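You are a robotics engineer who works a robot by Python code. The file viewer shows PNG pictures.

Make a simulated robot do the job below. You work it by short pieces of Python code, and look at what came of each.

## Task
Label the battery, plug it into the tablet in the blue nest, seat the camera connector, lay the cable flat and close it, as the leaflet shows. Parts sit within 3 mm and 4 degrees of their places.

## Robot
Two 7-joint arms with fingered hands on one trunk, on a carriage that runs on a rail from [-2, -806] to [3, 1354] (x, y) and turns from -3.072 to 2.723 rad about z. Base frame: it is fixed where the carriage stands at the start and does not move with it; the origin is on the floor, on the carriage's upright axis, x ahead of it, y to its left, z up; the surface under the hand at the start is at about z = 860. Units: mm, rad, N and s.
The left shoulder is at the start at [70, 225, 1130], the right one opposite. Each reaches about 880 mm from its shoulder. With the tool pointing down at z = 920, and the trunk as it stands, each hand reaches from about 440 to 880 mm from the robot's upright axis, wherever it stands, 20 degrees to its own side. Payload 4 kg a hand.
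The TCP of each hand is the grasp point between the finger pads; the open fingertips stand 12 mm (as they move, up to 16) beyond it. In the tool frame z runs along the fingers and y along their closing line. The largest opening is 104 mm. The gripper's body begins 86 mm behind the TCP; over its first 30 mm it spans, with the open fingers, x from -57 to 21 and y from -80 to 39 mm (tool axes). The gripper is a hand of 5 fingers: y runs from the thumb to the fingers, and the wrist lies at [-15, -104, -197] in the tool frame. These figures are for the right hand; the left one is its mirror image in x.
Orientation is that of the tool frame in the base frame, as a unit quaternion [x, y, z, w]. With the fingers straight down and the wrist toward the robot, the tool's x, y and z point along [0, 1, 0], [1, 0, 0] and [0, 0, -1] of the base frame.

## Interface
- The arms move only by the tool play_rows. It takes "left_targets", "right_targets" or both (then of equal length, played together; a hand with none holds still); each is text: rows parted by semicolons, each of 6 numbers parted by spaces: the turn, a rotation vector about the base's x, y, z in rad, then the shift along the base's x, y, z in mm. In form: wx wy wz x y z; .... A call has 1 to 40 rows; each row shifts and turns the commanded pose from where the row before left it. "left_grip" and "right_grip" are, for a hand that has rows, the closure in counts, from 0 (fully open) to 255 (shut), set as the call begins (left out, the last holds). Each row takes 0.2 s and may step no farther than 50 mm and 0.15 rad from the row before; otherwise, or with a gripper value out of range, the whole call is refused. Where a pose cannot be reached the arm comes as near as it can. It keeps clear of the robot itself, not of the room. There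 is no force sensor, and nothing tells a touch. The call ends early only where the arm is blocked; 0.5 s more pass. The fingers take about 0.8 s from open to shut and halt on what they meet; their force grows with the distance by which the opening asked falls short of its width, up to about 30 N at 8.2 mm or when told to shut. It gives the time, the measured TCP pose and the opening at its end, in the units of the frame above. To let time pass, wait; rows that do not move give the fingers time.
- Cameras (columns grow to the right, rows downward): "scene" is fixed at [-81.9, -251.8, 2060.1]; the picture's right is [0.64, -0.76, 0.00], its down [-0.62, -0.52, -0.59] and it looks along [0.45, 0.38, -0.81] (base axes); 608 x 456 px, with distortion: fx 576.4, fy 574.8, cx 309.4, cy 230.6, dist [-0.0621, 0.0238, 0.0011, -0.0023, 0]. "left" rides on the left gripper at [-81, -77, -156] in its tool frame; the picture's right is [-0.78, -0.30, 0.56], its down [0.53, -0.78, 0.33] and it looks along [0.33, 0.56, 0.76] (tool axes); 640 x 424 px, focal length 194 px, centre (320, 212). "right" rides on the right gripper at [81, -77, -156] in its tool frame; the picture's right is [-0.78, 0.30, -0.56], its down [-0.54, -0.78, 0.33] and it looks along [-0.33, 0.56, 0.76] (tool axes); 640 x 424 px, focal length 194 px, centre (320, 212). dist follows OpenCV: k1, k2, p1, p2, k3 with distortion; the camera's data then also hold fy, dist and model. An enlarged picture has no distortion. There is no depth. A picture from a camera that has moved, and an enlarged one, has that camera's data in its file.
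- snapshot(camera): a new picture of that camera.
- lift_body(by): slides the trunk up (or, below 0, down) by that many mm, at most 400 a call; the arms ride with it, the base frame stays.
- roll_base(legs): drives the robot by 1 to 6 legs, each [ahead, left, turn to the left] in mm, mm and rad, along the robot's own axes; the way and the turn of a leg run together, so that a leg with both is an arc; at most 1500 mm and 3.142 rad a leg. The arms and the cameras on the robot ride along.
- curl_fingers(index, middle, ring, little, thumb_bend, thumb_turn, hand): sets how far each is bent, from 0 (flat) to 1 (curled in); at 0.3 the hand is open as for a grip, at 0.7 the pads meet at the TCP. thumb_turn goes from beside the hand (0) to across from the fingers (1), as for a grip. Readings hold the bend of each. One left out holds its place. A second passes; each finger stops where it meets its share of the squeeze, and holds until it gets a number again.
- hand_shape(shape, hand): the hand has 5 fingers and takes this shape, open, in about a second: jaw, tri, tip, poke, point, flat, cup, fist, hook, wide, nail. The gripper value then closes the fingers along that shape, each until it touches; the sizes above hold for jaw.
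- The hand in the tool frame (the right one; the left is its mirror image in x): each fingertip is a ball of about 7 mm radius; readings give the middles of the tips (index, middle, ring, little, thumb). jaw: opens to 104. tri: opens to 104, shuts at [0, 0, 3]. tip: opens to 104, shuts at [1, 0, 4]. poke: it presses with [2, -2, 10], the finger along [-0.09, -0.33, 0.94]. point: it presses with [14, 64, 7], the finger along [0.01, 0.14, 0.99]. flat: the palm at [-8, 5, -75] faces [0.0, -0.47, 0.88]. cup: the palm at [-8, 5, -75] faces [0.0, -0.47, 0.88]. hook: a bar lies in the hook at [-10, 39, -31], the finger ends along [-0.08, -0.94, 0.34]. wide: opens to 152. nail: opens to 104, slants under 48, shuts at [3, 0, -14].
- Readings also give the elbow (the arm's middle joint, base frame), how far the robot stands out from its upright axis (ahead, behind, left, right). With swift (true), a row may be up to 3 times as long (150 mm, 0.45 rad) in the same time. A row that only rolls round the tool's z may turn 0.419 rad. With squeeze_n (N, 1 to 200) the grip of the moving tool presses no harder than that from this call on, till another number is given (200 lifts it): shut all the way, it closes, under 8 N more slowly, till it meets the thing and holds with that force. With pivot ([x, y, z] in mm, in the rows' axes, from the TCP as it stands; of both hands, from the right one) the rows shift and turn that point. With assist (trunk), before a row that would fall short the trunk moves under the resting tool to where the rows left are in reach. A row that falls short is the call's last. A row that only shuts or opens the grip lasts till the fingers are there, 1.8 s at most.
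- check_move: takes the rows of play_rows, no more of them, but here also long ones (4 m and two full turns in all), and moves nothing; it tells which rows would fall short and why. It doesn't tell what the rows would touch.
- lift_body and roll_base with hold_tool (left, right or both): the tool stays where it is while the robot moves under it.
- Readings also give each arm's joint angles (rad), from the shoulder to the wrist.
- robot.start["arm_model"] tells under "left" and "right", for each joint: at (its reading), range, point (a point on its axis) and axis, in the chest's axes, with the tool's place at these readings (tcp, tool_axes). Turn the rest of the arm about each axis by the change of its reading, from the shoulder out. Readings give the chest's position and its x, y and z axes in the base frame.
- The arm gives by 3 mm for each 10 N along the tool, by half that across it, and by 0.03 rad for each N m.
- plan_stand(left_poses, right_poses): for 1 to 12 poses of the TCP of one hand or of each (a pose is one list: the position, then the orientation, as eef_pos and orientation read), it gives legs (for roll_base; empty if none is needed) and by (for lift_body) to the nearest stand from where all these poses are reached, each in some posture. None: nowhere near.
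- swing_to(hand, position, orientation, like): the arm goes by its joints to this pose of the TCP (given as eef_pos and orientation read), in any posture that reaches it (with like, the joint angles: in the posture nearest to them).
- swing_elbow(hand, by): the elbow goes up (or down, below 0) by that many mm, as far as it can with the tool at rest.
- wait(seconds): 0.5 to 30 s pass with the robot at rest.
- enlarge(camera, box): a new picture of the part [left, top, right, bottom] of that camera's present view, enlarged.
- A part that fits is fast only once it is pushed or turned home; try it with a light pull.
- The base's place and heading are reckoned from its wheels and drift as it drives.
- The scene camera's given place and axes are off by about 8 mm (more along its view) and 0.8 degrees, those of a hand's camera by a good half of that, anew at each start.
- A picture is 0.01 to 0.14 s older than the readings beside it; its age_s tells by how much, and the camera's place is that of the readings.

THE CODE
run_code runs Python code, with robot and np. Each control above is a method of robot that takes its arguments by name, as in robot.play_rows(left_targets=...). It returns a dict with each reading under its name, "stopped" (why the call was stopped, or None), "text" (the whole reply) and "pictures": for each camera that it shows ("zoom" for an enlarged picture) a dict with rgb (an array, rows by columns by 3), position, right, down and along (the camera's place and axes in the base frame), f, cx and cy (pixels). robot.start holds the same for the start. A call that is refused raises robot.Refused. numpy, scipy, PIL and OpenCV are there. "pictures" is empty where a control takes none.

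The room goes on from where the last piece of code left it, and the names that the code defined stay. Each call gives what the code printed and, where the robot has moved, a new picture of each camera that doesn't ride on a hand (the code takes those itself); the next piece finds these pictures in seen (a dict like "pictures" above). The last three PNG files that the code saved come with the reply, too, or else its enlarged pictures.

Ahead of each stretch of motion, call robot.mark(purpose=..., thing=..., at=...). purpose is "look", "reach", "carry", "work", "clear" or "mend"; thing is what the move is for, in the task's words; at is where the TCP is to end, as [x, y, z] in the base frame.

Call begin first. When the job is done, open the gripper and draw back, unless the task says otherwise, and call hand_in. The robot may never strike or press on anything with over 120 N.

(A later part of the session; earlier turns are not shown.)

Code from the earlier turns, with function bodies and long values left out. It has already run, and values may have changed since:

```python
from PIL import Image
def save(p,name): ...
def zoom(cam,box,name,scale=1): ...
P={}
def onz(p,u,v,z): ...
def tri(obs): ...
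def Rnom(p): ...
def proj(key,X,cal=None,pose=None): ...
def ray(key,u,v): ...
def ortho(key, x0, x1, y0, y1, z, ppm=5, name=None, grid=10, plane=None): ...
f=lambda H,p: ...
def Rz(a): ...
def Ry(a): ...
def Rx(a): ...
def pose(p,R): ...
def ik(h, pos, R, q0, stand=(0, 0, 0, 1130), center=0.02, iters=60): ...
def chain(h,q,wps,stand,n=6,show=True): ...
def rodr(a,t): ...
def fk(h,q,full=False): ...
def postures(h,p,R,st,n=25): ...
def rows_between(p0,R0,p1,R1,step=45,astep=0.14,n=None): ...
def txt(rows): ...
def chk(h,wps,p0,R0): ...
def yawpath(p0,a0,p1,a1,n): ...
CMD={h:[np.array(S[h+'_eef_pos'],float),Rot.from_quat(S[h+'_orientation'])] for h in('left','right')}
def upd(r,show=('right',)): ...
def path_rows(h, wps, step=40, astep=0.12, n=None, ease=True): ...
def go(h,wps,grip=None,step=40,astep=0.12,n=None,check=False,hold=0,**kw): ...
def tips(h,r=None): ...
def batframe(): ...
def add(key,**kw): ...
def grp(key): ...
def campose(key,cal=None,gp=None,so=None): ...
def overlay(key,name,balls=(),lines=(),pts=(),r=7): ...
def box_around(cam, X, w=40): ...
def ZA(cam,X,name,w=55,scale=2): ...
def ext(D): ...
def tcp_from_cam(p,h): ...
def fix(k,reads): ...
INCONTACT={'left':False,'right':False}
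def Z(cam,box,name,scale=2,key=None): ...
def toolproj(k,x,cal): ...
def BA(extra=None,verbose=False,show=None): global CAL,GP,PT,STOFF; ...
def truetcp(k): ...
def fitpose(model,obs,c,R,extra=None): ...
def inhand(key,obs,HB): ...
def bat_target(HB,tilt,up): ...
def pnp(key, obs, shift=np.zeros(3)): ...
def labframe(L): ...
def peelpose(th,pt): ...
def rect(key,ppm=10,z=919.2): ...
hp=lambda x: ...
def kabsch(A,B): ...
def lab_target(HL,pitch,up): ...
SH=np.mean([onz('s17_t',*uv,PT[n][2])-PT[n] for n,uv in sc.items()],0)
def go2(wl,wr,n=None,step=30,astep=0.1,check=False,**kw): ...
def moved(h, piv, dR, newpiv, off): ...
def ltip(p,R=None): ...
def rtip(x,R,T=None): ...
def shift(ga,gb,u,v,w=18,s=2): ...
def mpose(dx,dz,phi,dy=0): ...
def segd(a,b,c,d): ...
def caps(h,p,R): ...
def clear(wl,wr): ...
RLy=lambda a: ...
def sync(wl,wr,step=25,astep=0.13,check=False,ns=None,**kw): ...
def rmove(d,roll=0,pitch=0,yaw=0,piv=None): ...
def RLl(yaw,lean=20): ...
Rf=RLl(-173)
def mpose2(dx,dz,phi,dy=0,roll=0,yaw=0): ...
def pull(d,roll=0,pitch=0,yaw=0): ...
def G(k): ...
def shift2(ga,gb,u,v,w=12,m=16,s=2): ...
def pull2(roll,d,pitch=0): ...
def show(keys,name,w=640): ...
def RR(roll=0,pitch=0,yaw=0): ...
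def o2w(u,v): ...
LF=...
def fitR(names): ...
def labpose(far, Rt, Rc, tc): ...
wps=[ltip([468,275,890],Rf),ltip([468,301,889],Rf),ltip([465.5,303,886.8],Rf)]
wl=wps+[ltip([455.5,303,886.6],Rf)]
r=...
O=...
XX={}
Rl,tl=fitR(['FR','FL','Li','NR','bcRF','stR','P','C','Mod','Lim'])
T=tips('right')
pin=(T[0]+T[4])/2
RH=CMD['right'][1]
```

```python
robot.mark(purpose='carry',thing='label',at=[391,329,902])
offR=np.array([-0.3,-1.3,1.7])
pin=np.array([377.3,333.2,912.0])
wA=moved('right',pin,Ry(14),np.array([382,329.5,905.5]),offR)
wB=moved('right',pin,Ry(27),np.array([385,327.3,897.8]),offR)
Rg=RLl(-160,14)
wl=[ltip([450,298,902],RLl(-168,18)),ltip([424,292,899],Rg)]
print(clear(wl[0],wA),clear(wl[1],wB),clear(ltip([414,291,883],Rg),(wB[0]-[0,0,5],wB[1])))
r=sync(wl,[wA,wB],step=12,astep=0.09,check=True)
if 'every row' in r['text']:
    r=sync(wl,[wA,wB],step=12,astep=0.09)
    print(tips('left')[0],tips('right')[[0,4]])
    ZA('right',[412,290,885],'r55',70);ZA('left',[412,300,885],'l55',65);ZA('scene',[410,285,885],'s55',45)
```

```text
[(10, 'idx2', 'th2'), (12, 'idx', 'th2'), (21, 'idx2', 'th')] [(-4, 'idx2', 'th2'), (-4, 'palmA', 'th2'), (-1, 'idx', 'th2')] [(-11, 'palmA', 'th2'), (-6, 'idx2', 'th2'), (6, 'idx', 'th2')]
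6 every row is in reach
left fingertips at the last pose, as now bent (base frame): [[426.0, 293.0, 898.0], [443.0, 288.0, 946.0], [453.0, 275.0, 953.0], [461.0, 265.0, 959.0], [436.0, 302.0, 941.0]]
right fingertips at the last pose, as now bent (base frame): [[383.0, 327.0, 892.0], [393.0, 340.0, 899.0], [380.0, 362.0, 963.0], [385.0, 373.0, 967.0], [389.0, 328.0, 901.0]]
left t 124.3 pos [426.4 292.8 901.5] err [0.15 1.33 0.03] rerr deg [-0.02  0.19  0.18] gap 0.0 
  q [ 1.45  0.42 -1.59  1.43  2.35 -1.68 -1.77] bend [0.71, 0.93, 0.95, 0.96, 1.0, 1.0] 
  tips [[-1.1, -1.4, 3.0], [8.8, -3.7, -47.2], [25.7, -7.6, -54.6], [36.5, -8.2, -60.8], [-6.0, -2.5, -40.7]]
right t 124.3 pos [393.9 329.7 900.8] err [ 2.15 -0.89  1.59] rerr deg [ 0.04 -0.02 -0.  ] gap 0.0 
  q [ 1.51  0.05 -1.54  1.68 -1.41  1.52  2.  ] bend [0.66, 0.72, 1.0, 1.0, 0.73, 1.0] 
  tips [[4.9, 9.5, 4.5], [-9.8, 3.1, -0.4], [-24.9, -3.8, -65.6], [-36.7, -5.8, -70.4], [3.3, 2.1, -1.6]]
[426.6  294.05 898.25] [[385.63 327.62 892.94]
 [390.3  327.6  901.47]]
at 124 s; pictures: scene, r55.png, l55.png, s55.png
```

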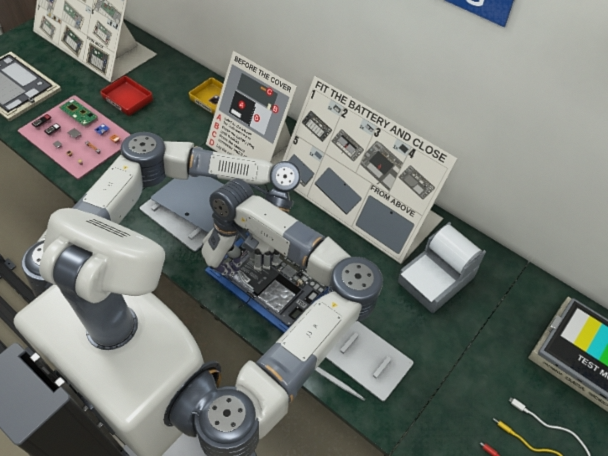

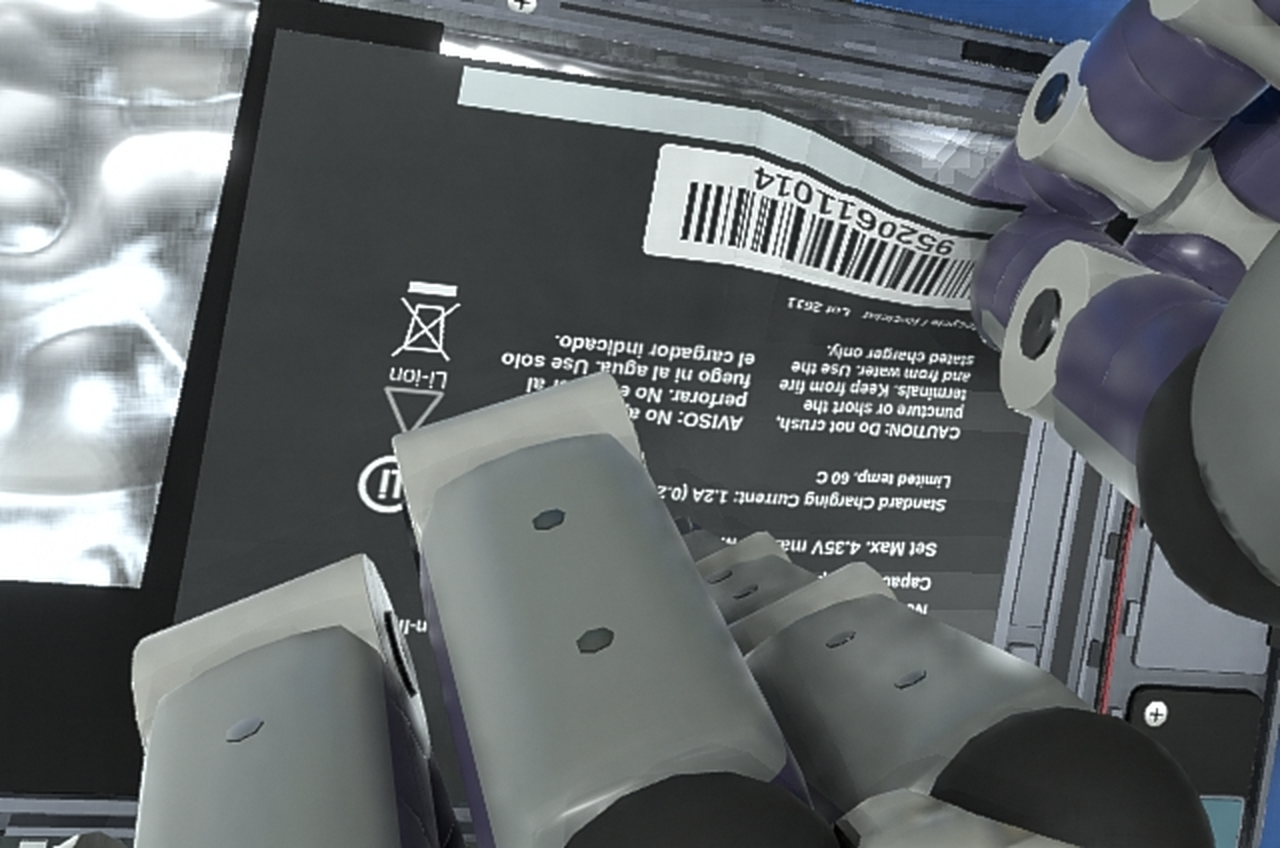

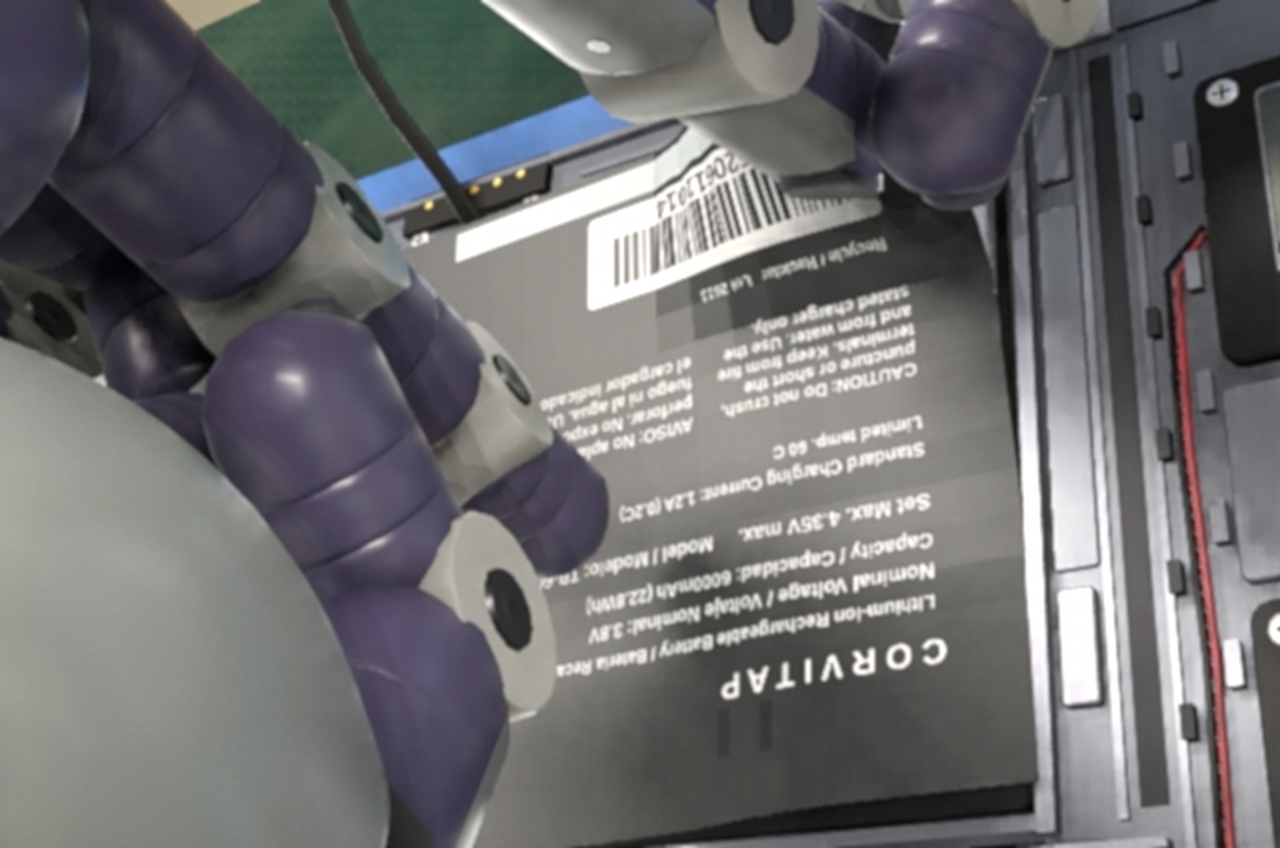

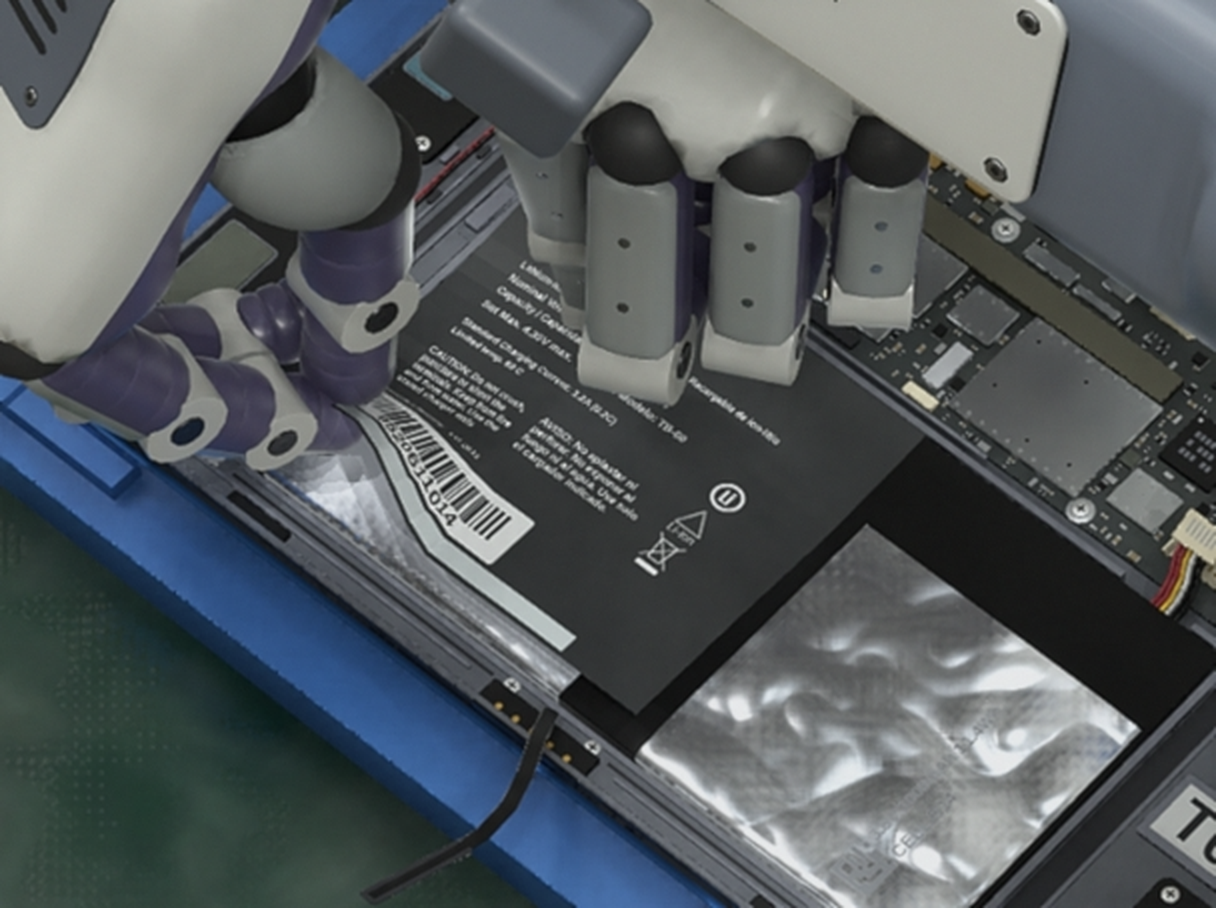

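```python
pnp('r55',dict(sp3=(1155,713)),SH)
print('spk screw',tri([('l55',1222,92),('l54',1112,75)]) if 0 else '')
print('bi1',onz('s55',866,525,877.9),onz('r55',140,587,877.9),*tri([('s55',866,525),('r55',140,587)]))
print('screw',*tri([('r55',522,2),('s55',511,684)]))
print('batFL',onz('l55',1033,812,877.9),'labFL',onz('l55',1034,781,878.2),'labFR',onz('s55',924,437,878.2))
O=dict(NR=[('r55',277,29),('s55',637,714)],bcRF=[('r55',643,250),('s55',536,521),('l55',588,311)],bcRN=[('r55',661,145),('s55',503,567),('l55',588,220)],stR=[('r55',463,67),('s55',566,651),('l55',455,235)],Lim=[('r55',946,481),('l55',917,422),('s55',454,329)],Set=[('r55',930,549),('l55',924,500),('s55',487,302)],AV=[('r55',733,422),('l55',684,425),('s55',546,422)],CAU=[('r55',955,432),('l55',911,368),('s55',433,350)],Li=[('r55',387,485),('s55',727,497)])
XX={}
for n,o in O.items():
    x,e=tri(o);XX[n]=x;print(n,x.round(1),e.round(1),'target',(LF[n][:2]+[412,292]).round(1))
Rl,tl=fitR(['NR','bcRF','bcRN','stR','AV','Li'])
Rl2,tl2=fitR(['NR','bcRF','bcRN','stR','AV','Li','Lim','Set','CAU'])
```

```text
r55 pnp px [0.1] [-0.87 -0.16 -0.36]
spk screw 
bi1 [432.78 245.57 877.9 ] [432.17 245.64 877.9 ] [432.42 245.56 878.04] [0.29 0.29]
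screw [368.33 270.34 879.66] [0.06 0.06]
batFL [454.09 338.47 877.9 ] labFL [451.53 338.82 878.2 ] labFR [452.89 249.68 878.2 ]
NR [375.7 247.5 885.1] [0.3 0.3] target [373.5 248. ]
bcRF [392.8 287.5 883.5] [0.8 0.8 0.3] target [390.5 286.7]
bcRN [381.3 286.4 884.6] [0.7 1.9 1.2] target [378.7 286.8]
stR [376.5 265.5 885. ] [0.4 0.8 0.5] target [373.6 265.7]
Lim [414.6 327.9 879. ] [0.6 0.3 0.6] target [413.4 326.7]
Set [422.8 327.9 877.9] [0.7 0.5 0.8] target [421.6 326.4]
AV [409.9 301.  881.4] [0.6 0.3 0.6] target [407.7 300.2]
CAU [408.7 327.6 879.6] [0.5 0.4 0.6] target [407.6 326.5]
Li [419.4 266.3 881.9] [0.1 0.1] target [417.5 266. ]
['NR', 'bcRF', 'bcRN', 'stR', 'AV', 'Li'] yaw,pitch,roll [ 0.5  4.5 -0.9] centre [414.1 292.3 881.6] res [0.7 0.7 0.6 0.5 0.7 0.5]
['NR', 'bcRF', 'bcRN', 'stR', 'AV', 'Li', 'Lim', 'Set', 'CAU'] yaw,pitch,roll [ 1.   4.9 -2.4] centre [413.9 292.8 880.9] res [1.3 0.8 1.  0.5 0.7 0.9 0.6 1.  0.5]
at 124 s; pictures: none, as the robot has not moved
```

```python
robot.mark(purpose='work',thing='label',at=[421,288,886])
c=np.array([414,292.5,881.])
w1=moved('right',c,Rz(-0.7),c+[-1.9,-0.4,0],offR)
w2=(w1[0]+[0,0,-3.0],w1[1])
Rg=RLl(-162,17)
wl=[ltip([422,290,894],Rg),ltip([419.5,288,888],Rg),ltip([419.5,288,882.5],Rg)]
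print([clear(a,b)[0] for a,b in zip(wl,[w1,w2,w2])])
r=sync(wl,[w1,w2,None],ns=[2,2,2])
INCONTACT['left']=True;INCONTACT['right']=True
print(tips('left')[0],tips('right')[[0,4]])
ZA('right',[412,290,885],'r56',70);ZA('left',[412,300,885],'l56',65);ZA('scene',[410,285,885],'s56',45)
```

```text
[(-5, 'idx2', 'th2'), (-3, 'idx2', 'th2'), (-4, 'idx2', 'th2')]
left t 125.8 pos [421.7 286.9 888.2] err [-0.13 -0.55  3.31] rerr deg [-0.36 -0.02 -0.02] gap 0.0 
  q [ 1.41  0.39 -1.59  1.38  2.35 -1.72 -1.81] bend [0.71, 0.93, 0.95, 0.96, 1.0, 1.0] 
  tips [[-1.1, -1.4, 3.0], [8.8, -3.7, -47.2], [25.7, -7.6, -54.6], [36.5, -8.2, -60.8], [-6.0, -2.5, -40.7]]
right t 125.8 pos [389.6 329.5 896.6] err [-0.7  -0.96  0.39] rerr deg [ 0.08 -0.22  0.3 ] gap 0.0 
  q [ 1.5   0.05 -1.54  1.68 -1.42  1.51  2.02] bend [0.66, 0.72, 1.0, 1.0, 0.73, 1.0] 
  tips [[4.9, 9.5, 4.5], [-9.8, 3.1, -0.4], [-24.9, -3.8, -65.6], [-36.7, -5.8, -70.4], [3.3, 2.1, -1.6]]
[421.8  288.07 884.91] [[381.34 327.48 888.71]
 [385.98 327.42 897.26]]
at 126 s; pictures: scene, r56.png, l56.png, s56.png
```

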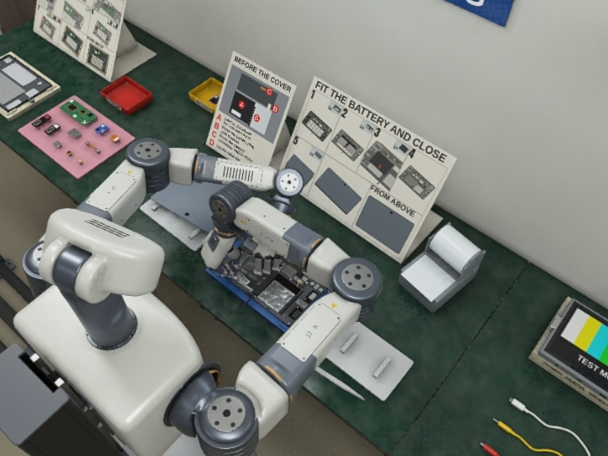

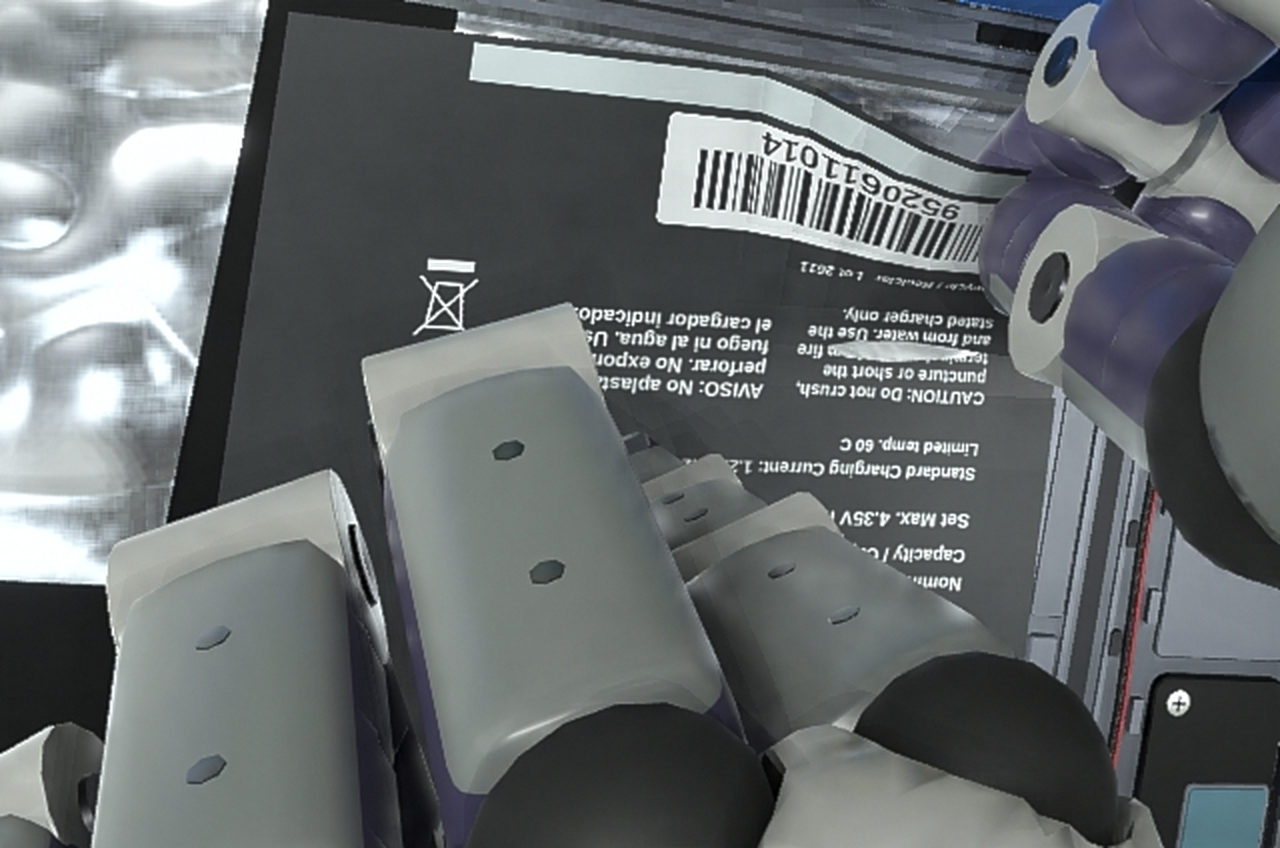

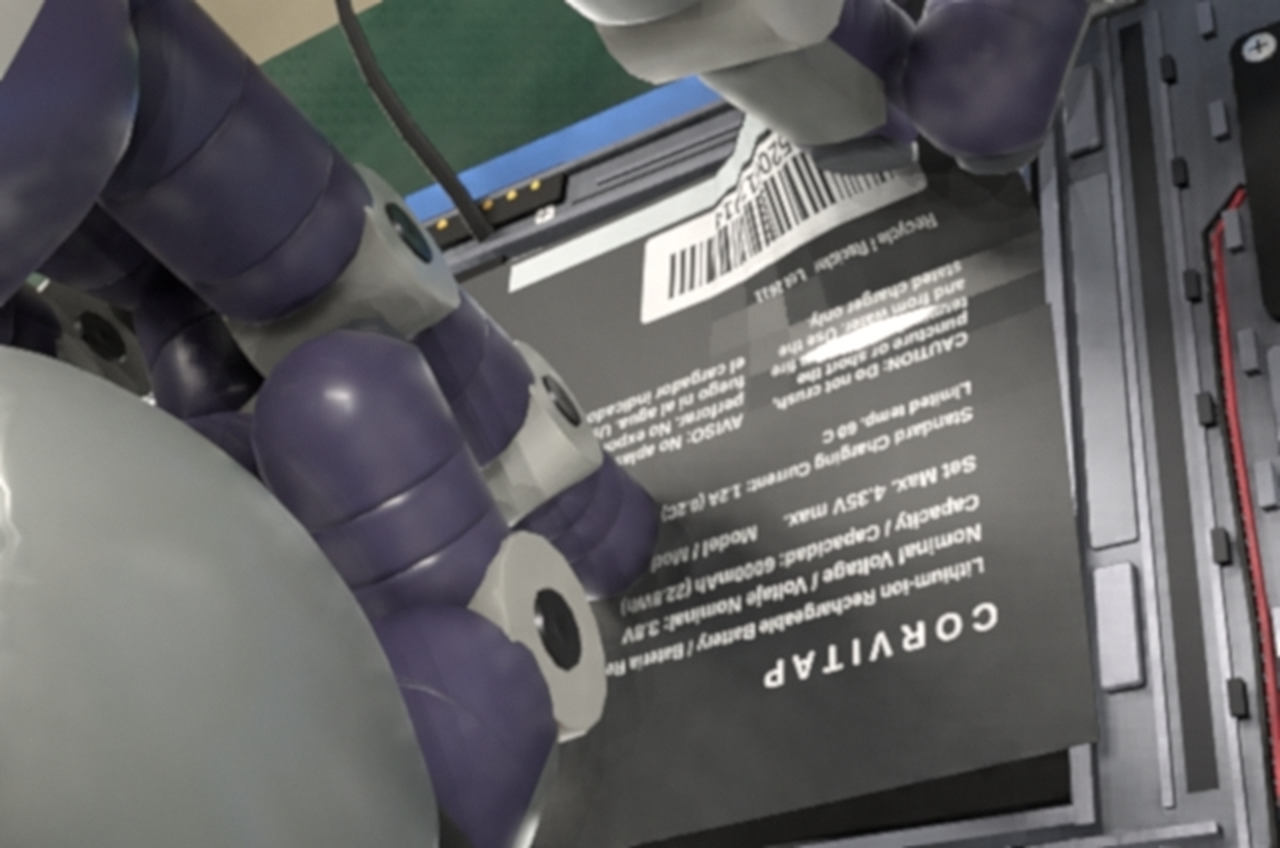

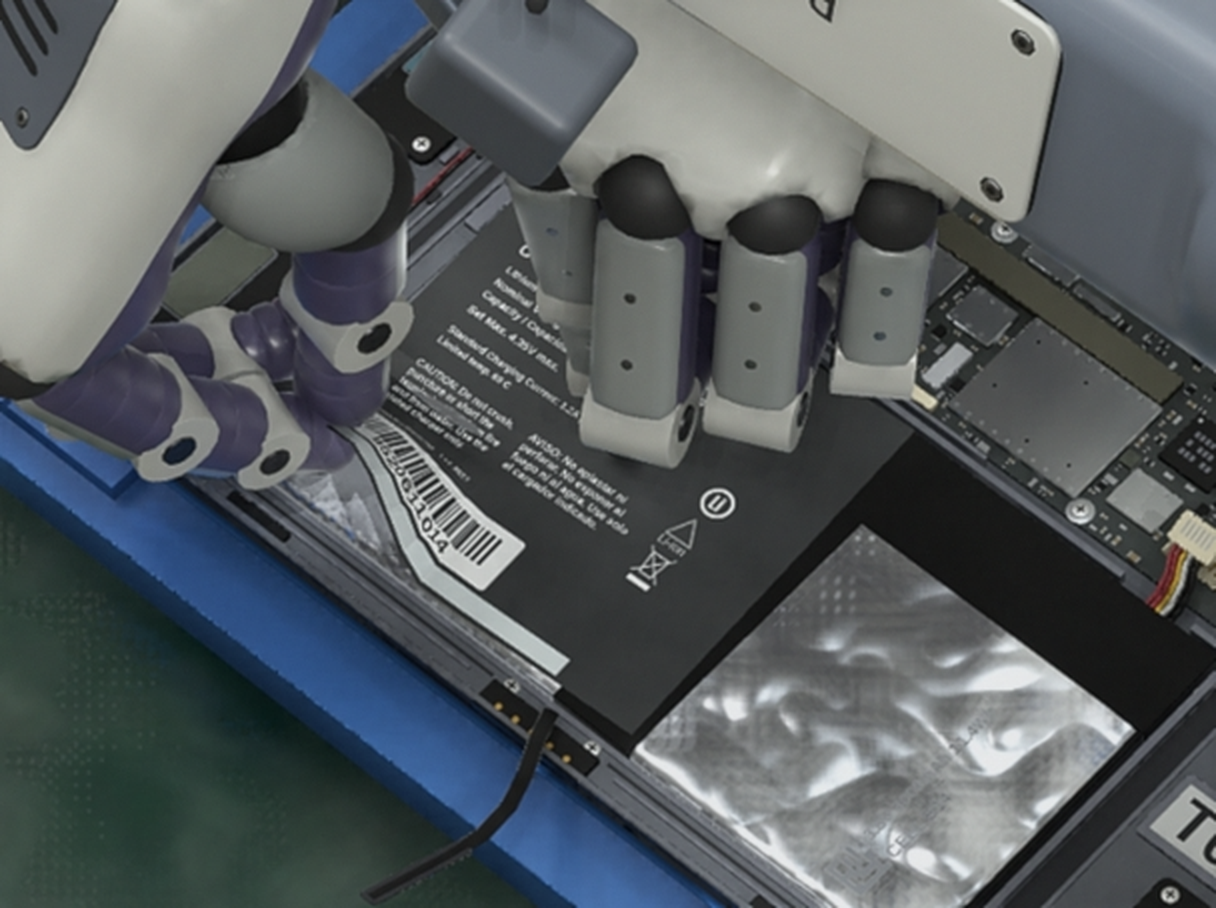

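```python
pnp('r56',dict(sp3=(1178,703)),SH)
z=878.2
L=dict(NR=onz('s56',635,737,z),FR=onz('s56',913,434,z),Li=onz('s56',717,503,z),stR=onz('s56',558,675,z),bcRF=onz('s56',525,545,z),AV=onz('s56',534,440,z),Set=onz('s56',473,313,z),Lim=onz('s56',441,340,z))
A=np.array([LF[n][:2] for n in L]);B=np.array([v[:2] for v in L.values()])
def fit2(A,B):
    a,b=A-A.mean(0),B-B.mean(0);th=np.arctan2((a[:,0]*b[:,1]-a[:,1]*b[:,0]).sum(),(a*b).sum());R_=np.array([[np.cos(th),-np.sin(th)],[np.sin(th),np.cos(th)]]);t=B.mean(0)-R_@A.mean(0)
    print('yaw',np.degrees(th).round(2),'t',t.round(2),'res',np.linalg.norm(A@R_.T+t-B,axis=1).round(1));return th,t
fit2(A,B)
print('battery bi1',onz('s56',862,526,877.9),'cell NL',onz('s56',632,753,877.9),'cell FR',onz('s56',1133,733,877.9))
print('left cam: labFL',onz('l56',1099,739,z),'batFL',onz('l56',1071,801,877.9))
ZA('left',[445,330,878],'l56z',18);ZA('scene',[412,250,878],'s56z',24)
ortho('r56',365,460,235,350,878.1,ppm=8,name='o56',grid=10);
```

```text
r56 pnp px [0.1] [-0.38 -0.18 -0.23]
yaw 2.34 t [412.24 293.82] res [0.9 0.4 0.4 0.6 0.6 0.2 0.3 0.2]
battery bi1 [432.18 245.97 877.9 ] cell NL [372.51 245.89 877.9 ] cell FR [431.28 182.68 877.9 ]
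left cam: labFL [449.32 342.24 878.2 ] batFL [453.83 339.44 877.9 ]
at 126 s; pictures: l56z.png, s56z.png, o56.png
```

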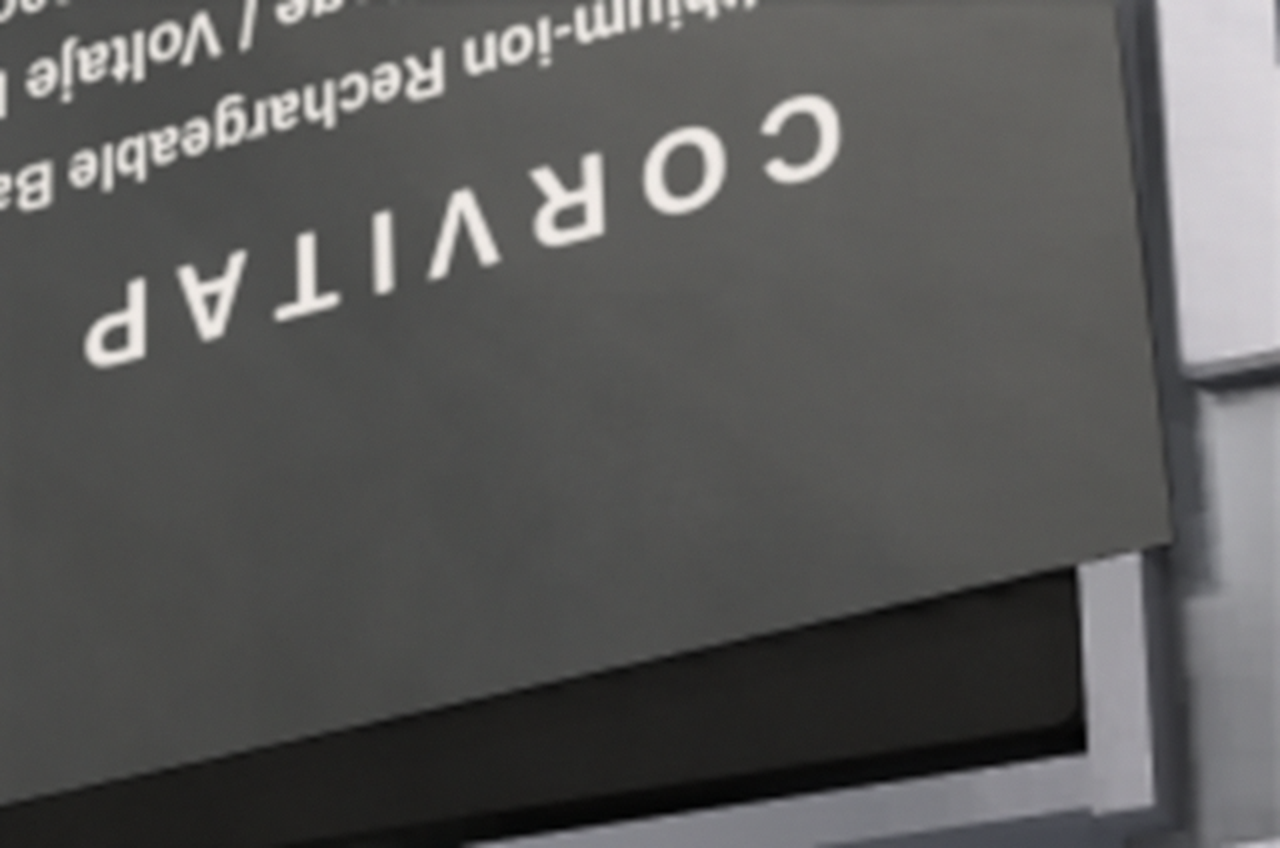

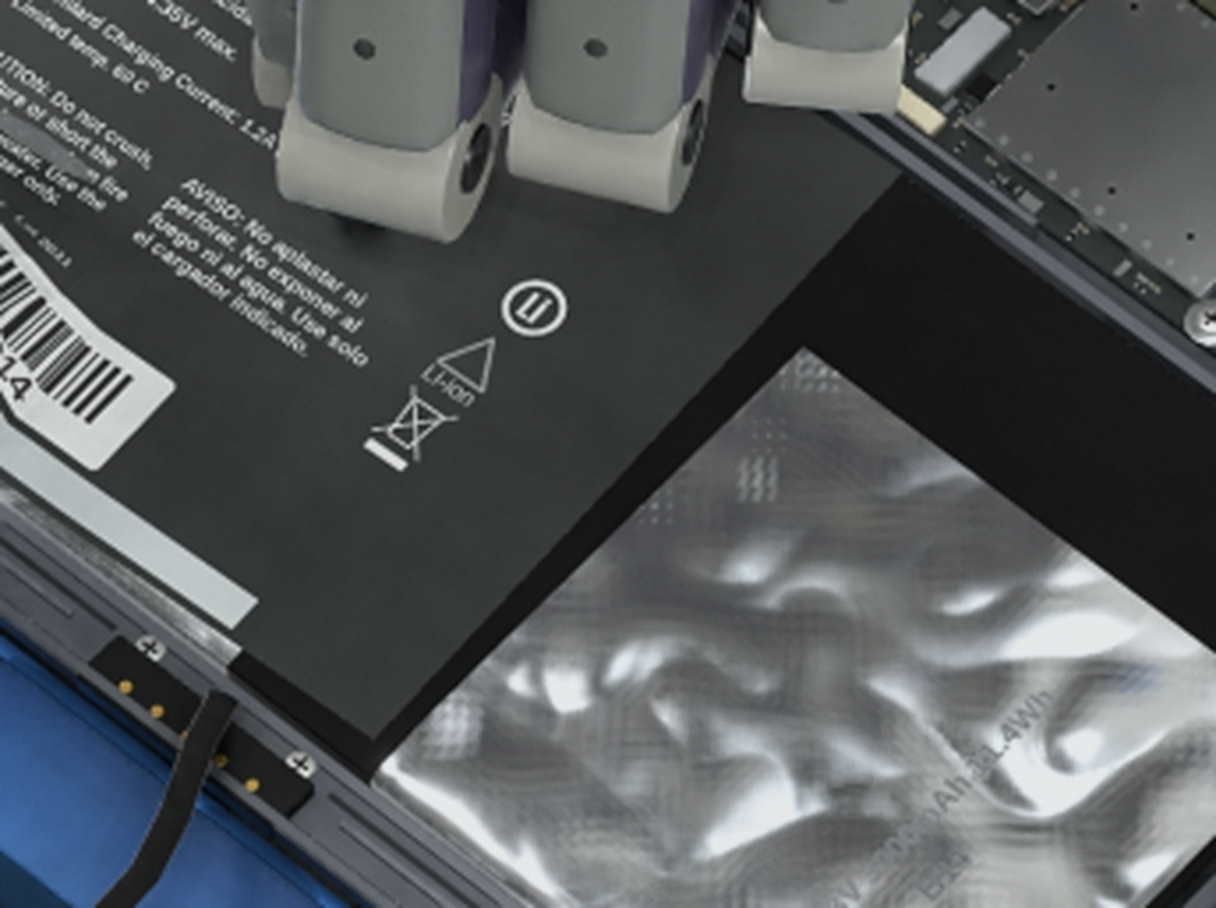

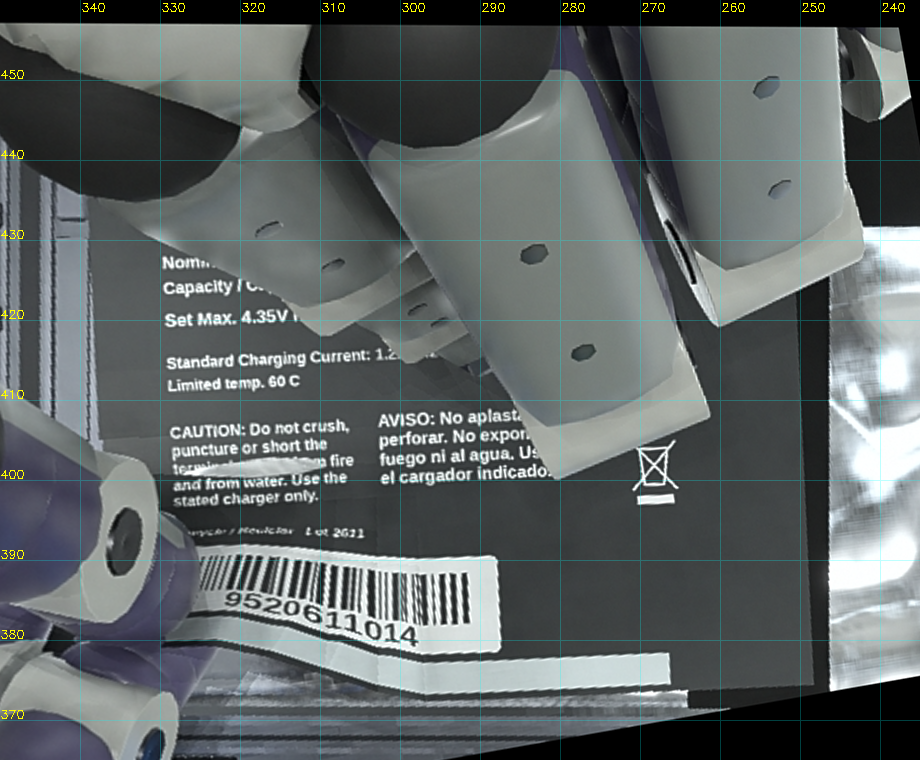

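```python
for k in ['s_pB','s_p4']:
    p=P[k];im=Image.fromarray(np.asarray(p['rgb']).astype(np.uint8));im.resize((im.width*2,im.height*2),Image.LANCZOS).save(k+'_v.png')
pz=robot.enlarge(camera='scene',box=[215,65,295,140])['pictures']['zoom'];im=Image.fromarray(np.asarray(pz['rgb']).astype(np.uint8));im.resize((im.width*2,im.height*2),Image.LANCZOS).save('lfB.png');print(im.size)
```

```text
(608, 454)
at 126 s; pictures: s_pB_v.png, s_p4_v.png, lfB.png
```

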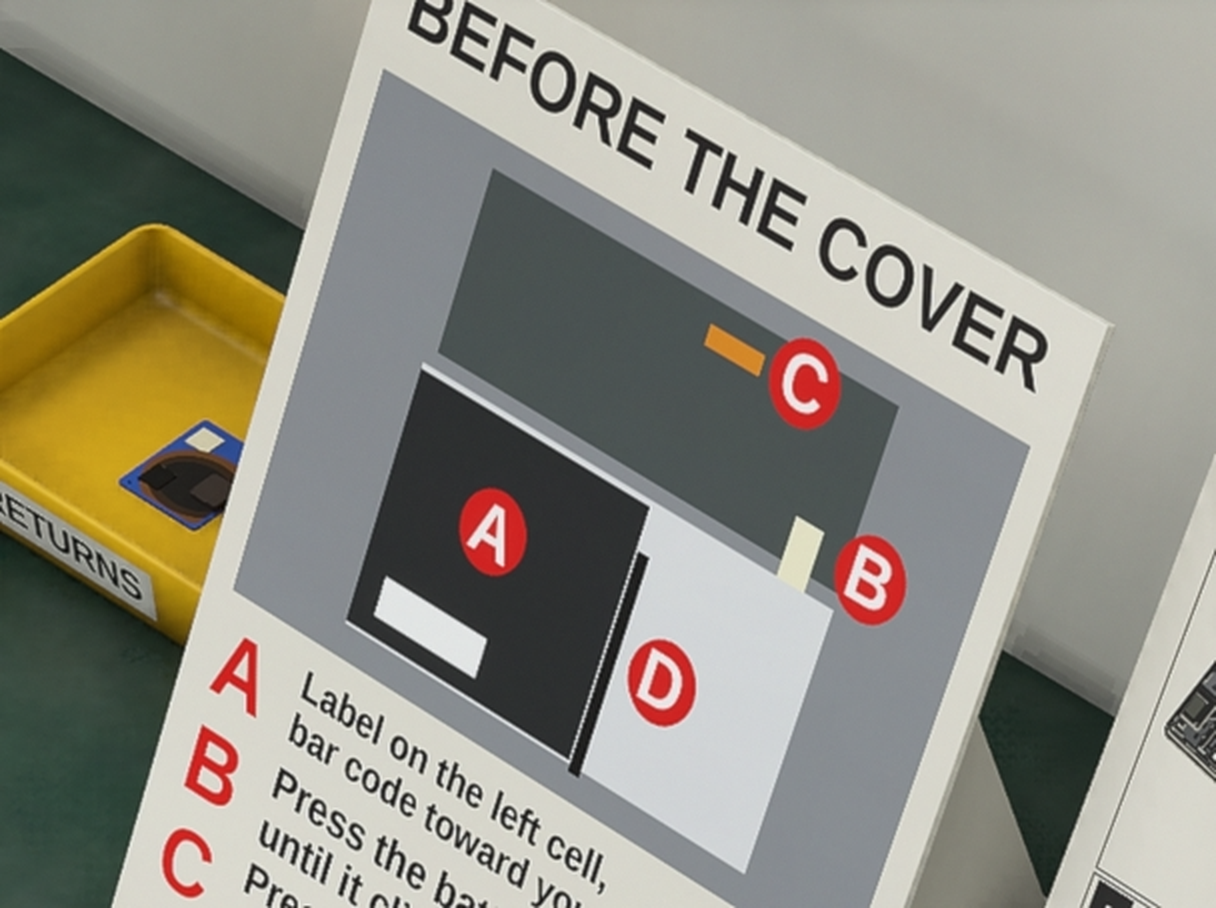

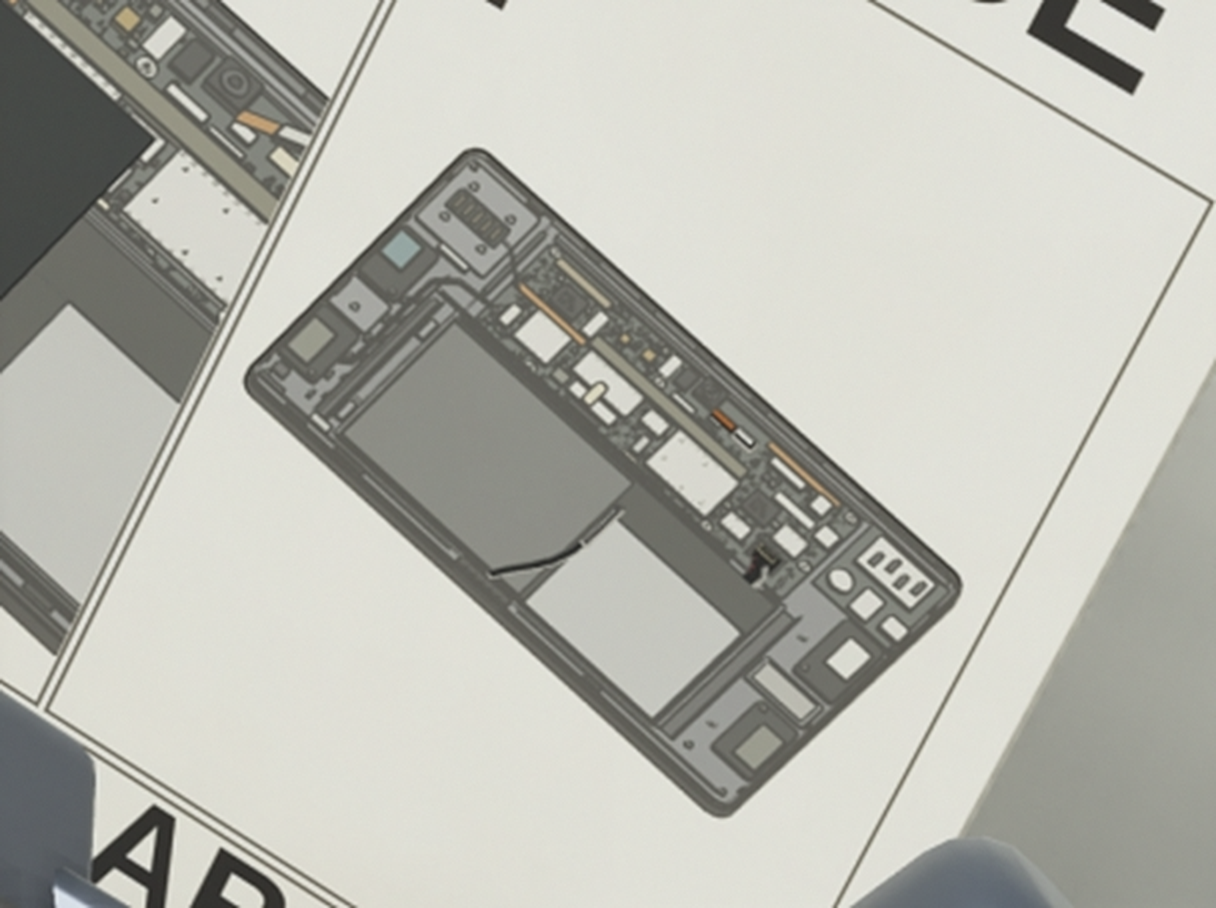

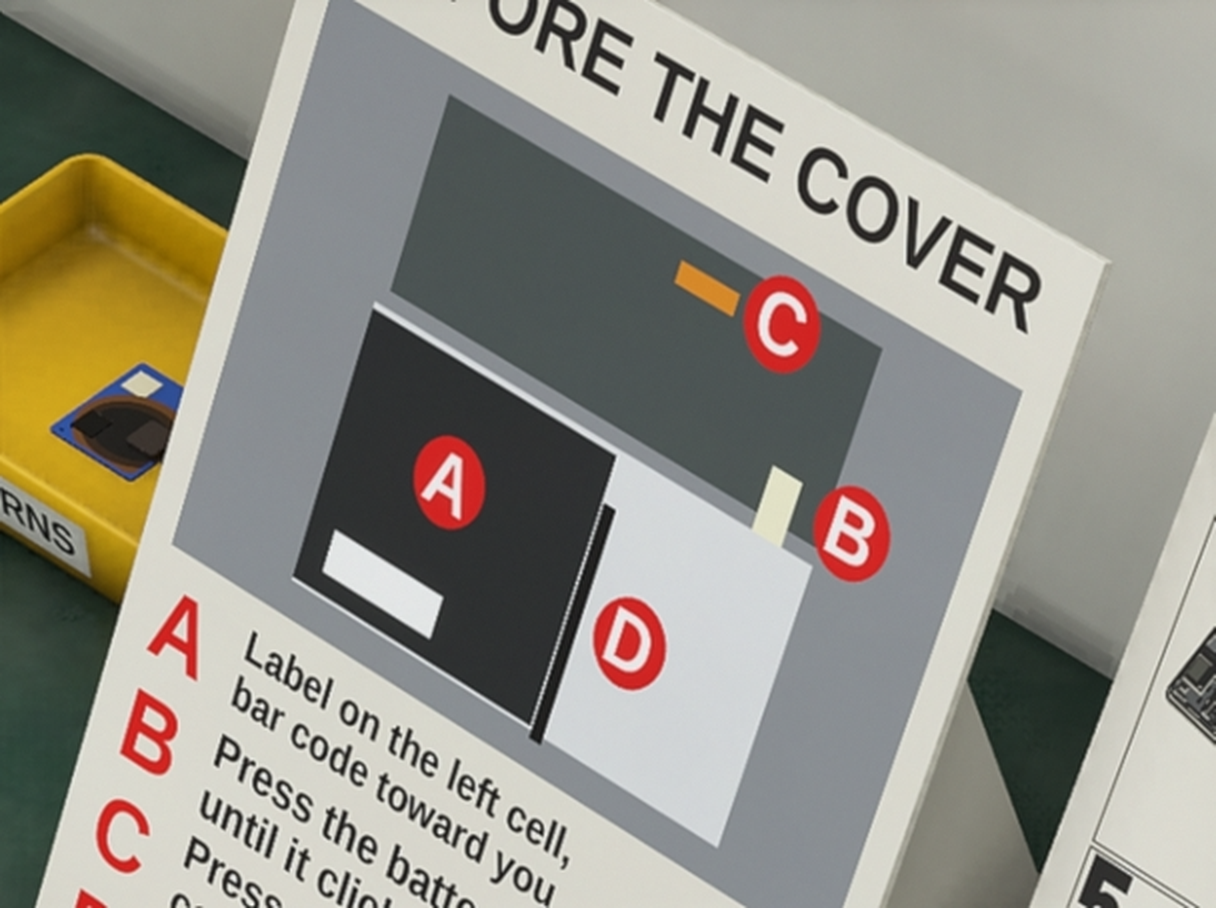

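```python
robot.mark(purpose='clear',thing='label',at=[376,330,898])
r=upd(robot.curl_fingers(thumb_bend=0.56,index=0.66,hand='right'))
p,R=CMD['right']
r=go('right',[(p+[-6,0.5,0.5],R),(p+[-15,1,2],R)],n=4)
print(tips('right')[[0,1,4]])
ZA('right',[400,300,885],'r57',60);ZA('left',[412,300,885],'l57',65);ZA('scene',[410,285,885],'s57',45)
```

```text
right t 127.1 pos [390.2 330.  899. ] err [-0.1  -0.46  2.79] rerr deg [ 0.22 -0.26  0.4 ] gap 15.5 
  q [ 1.51  0.05 -1.54  1.68 -1.42  1.51  2.02] bend [0.7, 0.72, 1.0, 1.0, 0.57, 1.0] 
  tips [[7.4, 7.9, 4.5], [-9.8, 3.1, -0.4], [-24.9, -3.8, -65.6], [-36.7, -5.8, -70.4], [1.2, -21.4, 3.4]]
right t 128.5 pos [375.3 330.2 899.7] err [-0.   -1.26  1.49] rerr deg [ 0.08 -0.22  0.3 ] gap 22.2 
  q [ 1.51  0.05 -1.54  1.72 -1.42  1.51  2.06] bend [0.66, 0.72, 1.0, 1.0, 0.58, 1.0] 
  tips [[5.7, 11.8, 3.6], [-9.9, 2.5, 0.5], [-24.9, -3.8, -65.6], [-36.7, -5.8, -70.4], [0.5, -23.9, 3.6]]
[[364.45 328.37 891.72]
 [377.1  340.14 898.12]
 [396.74 320.99 906.03]]
at 128 s; pictures: scene, r57.png, l57.png, s57.png
```

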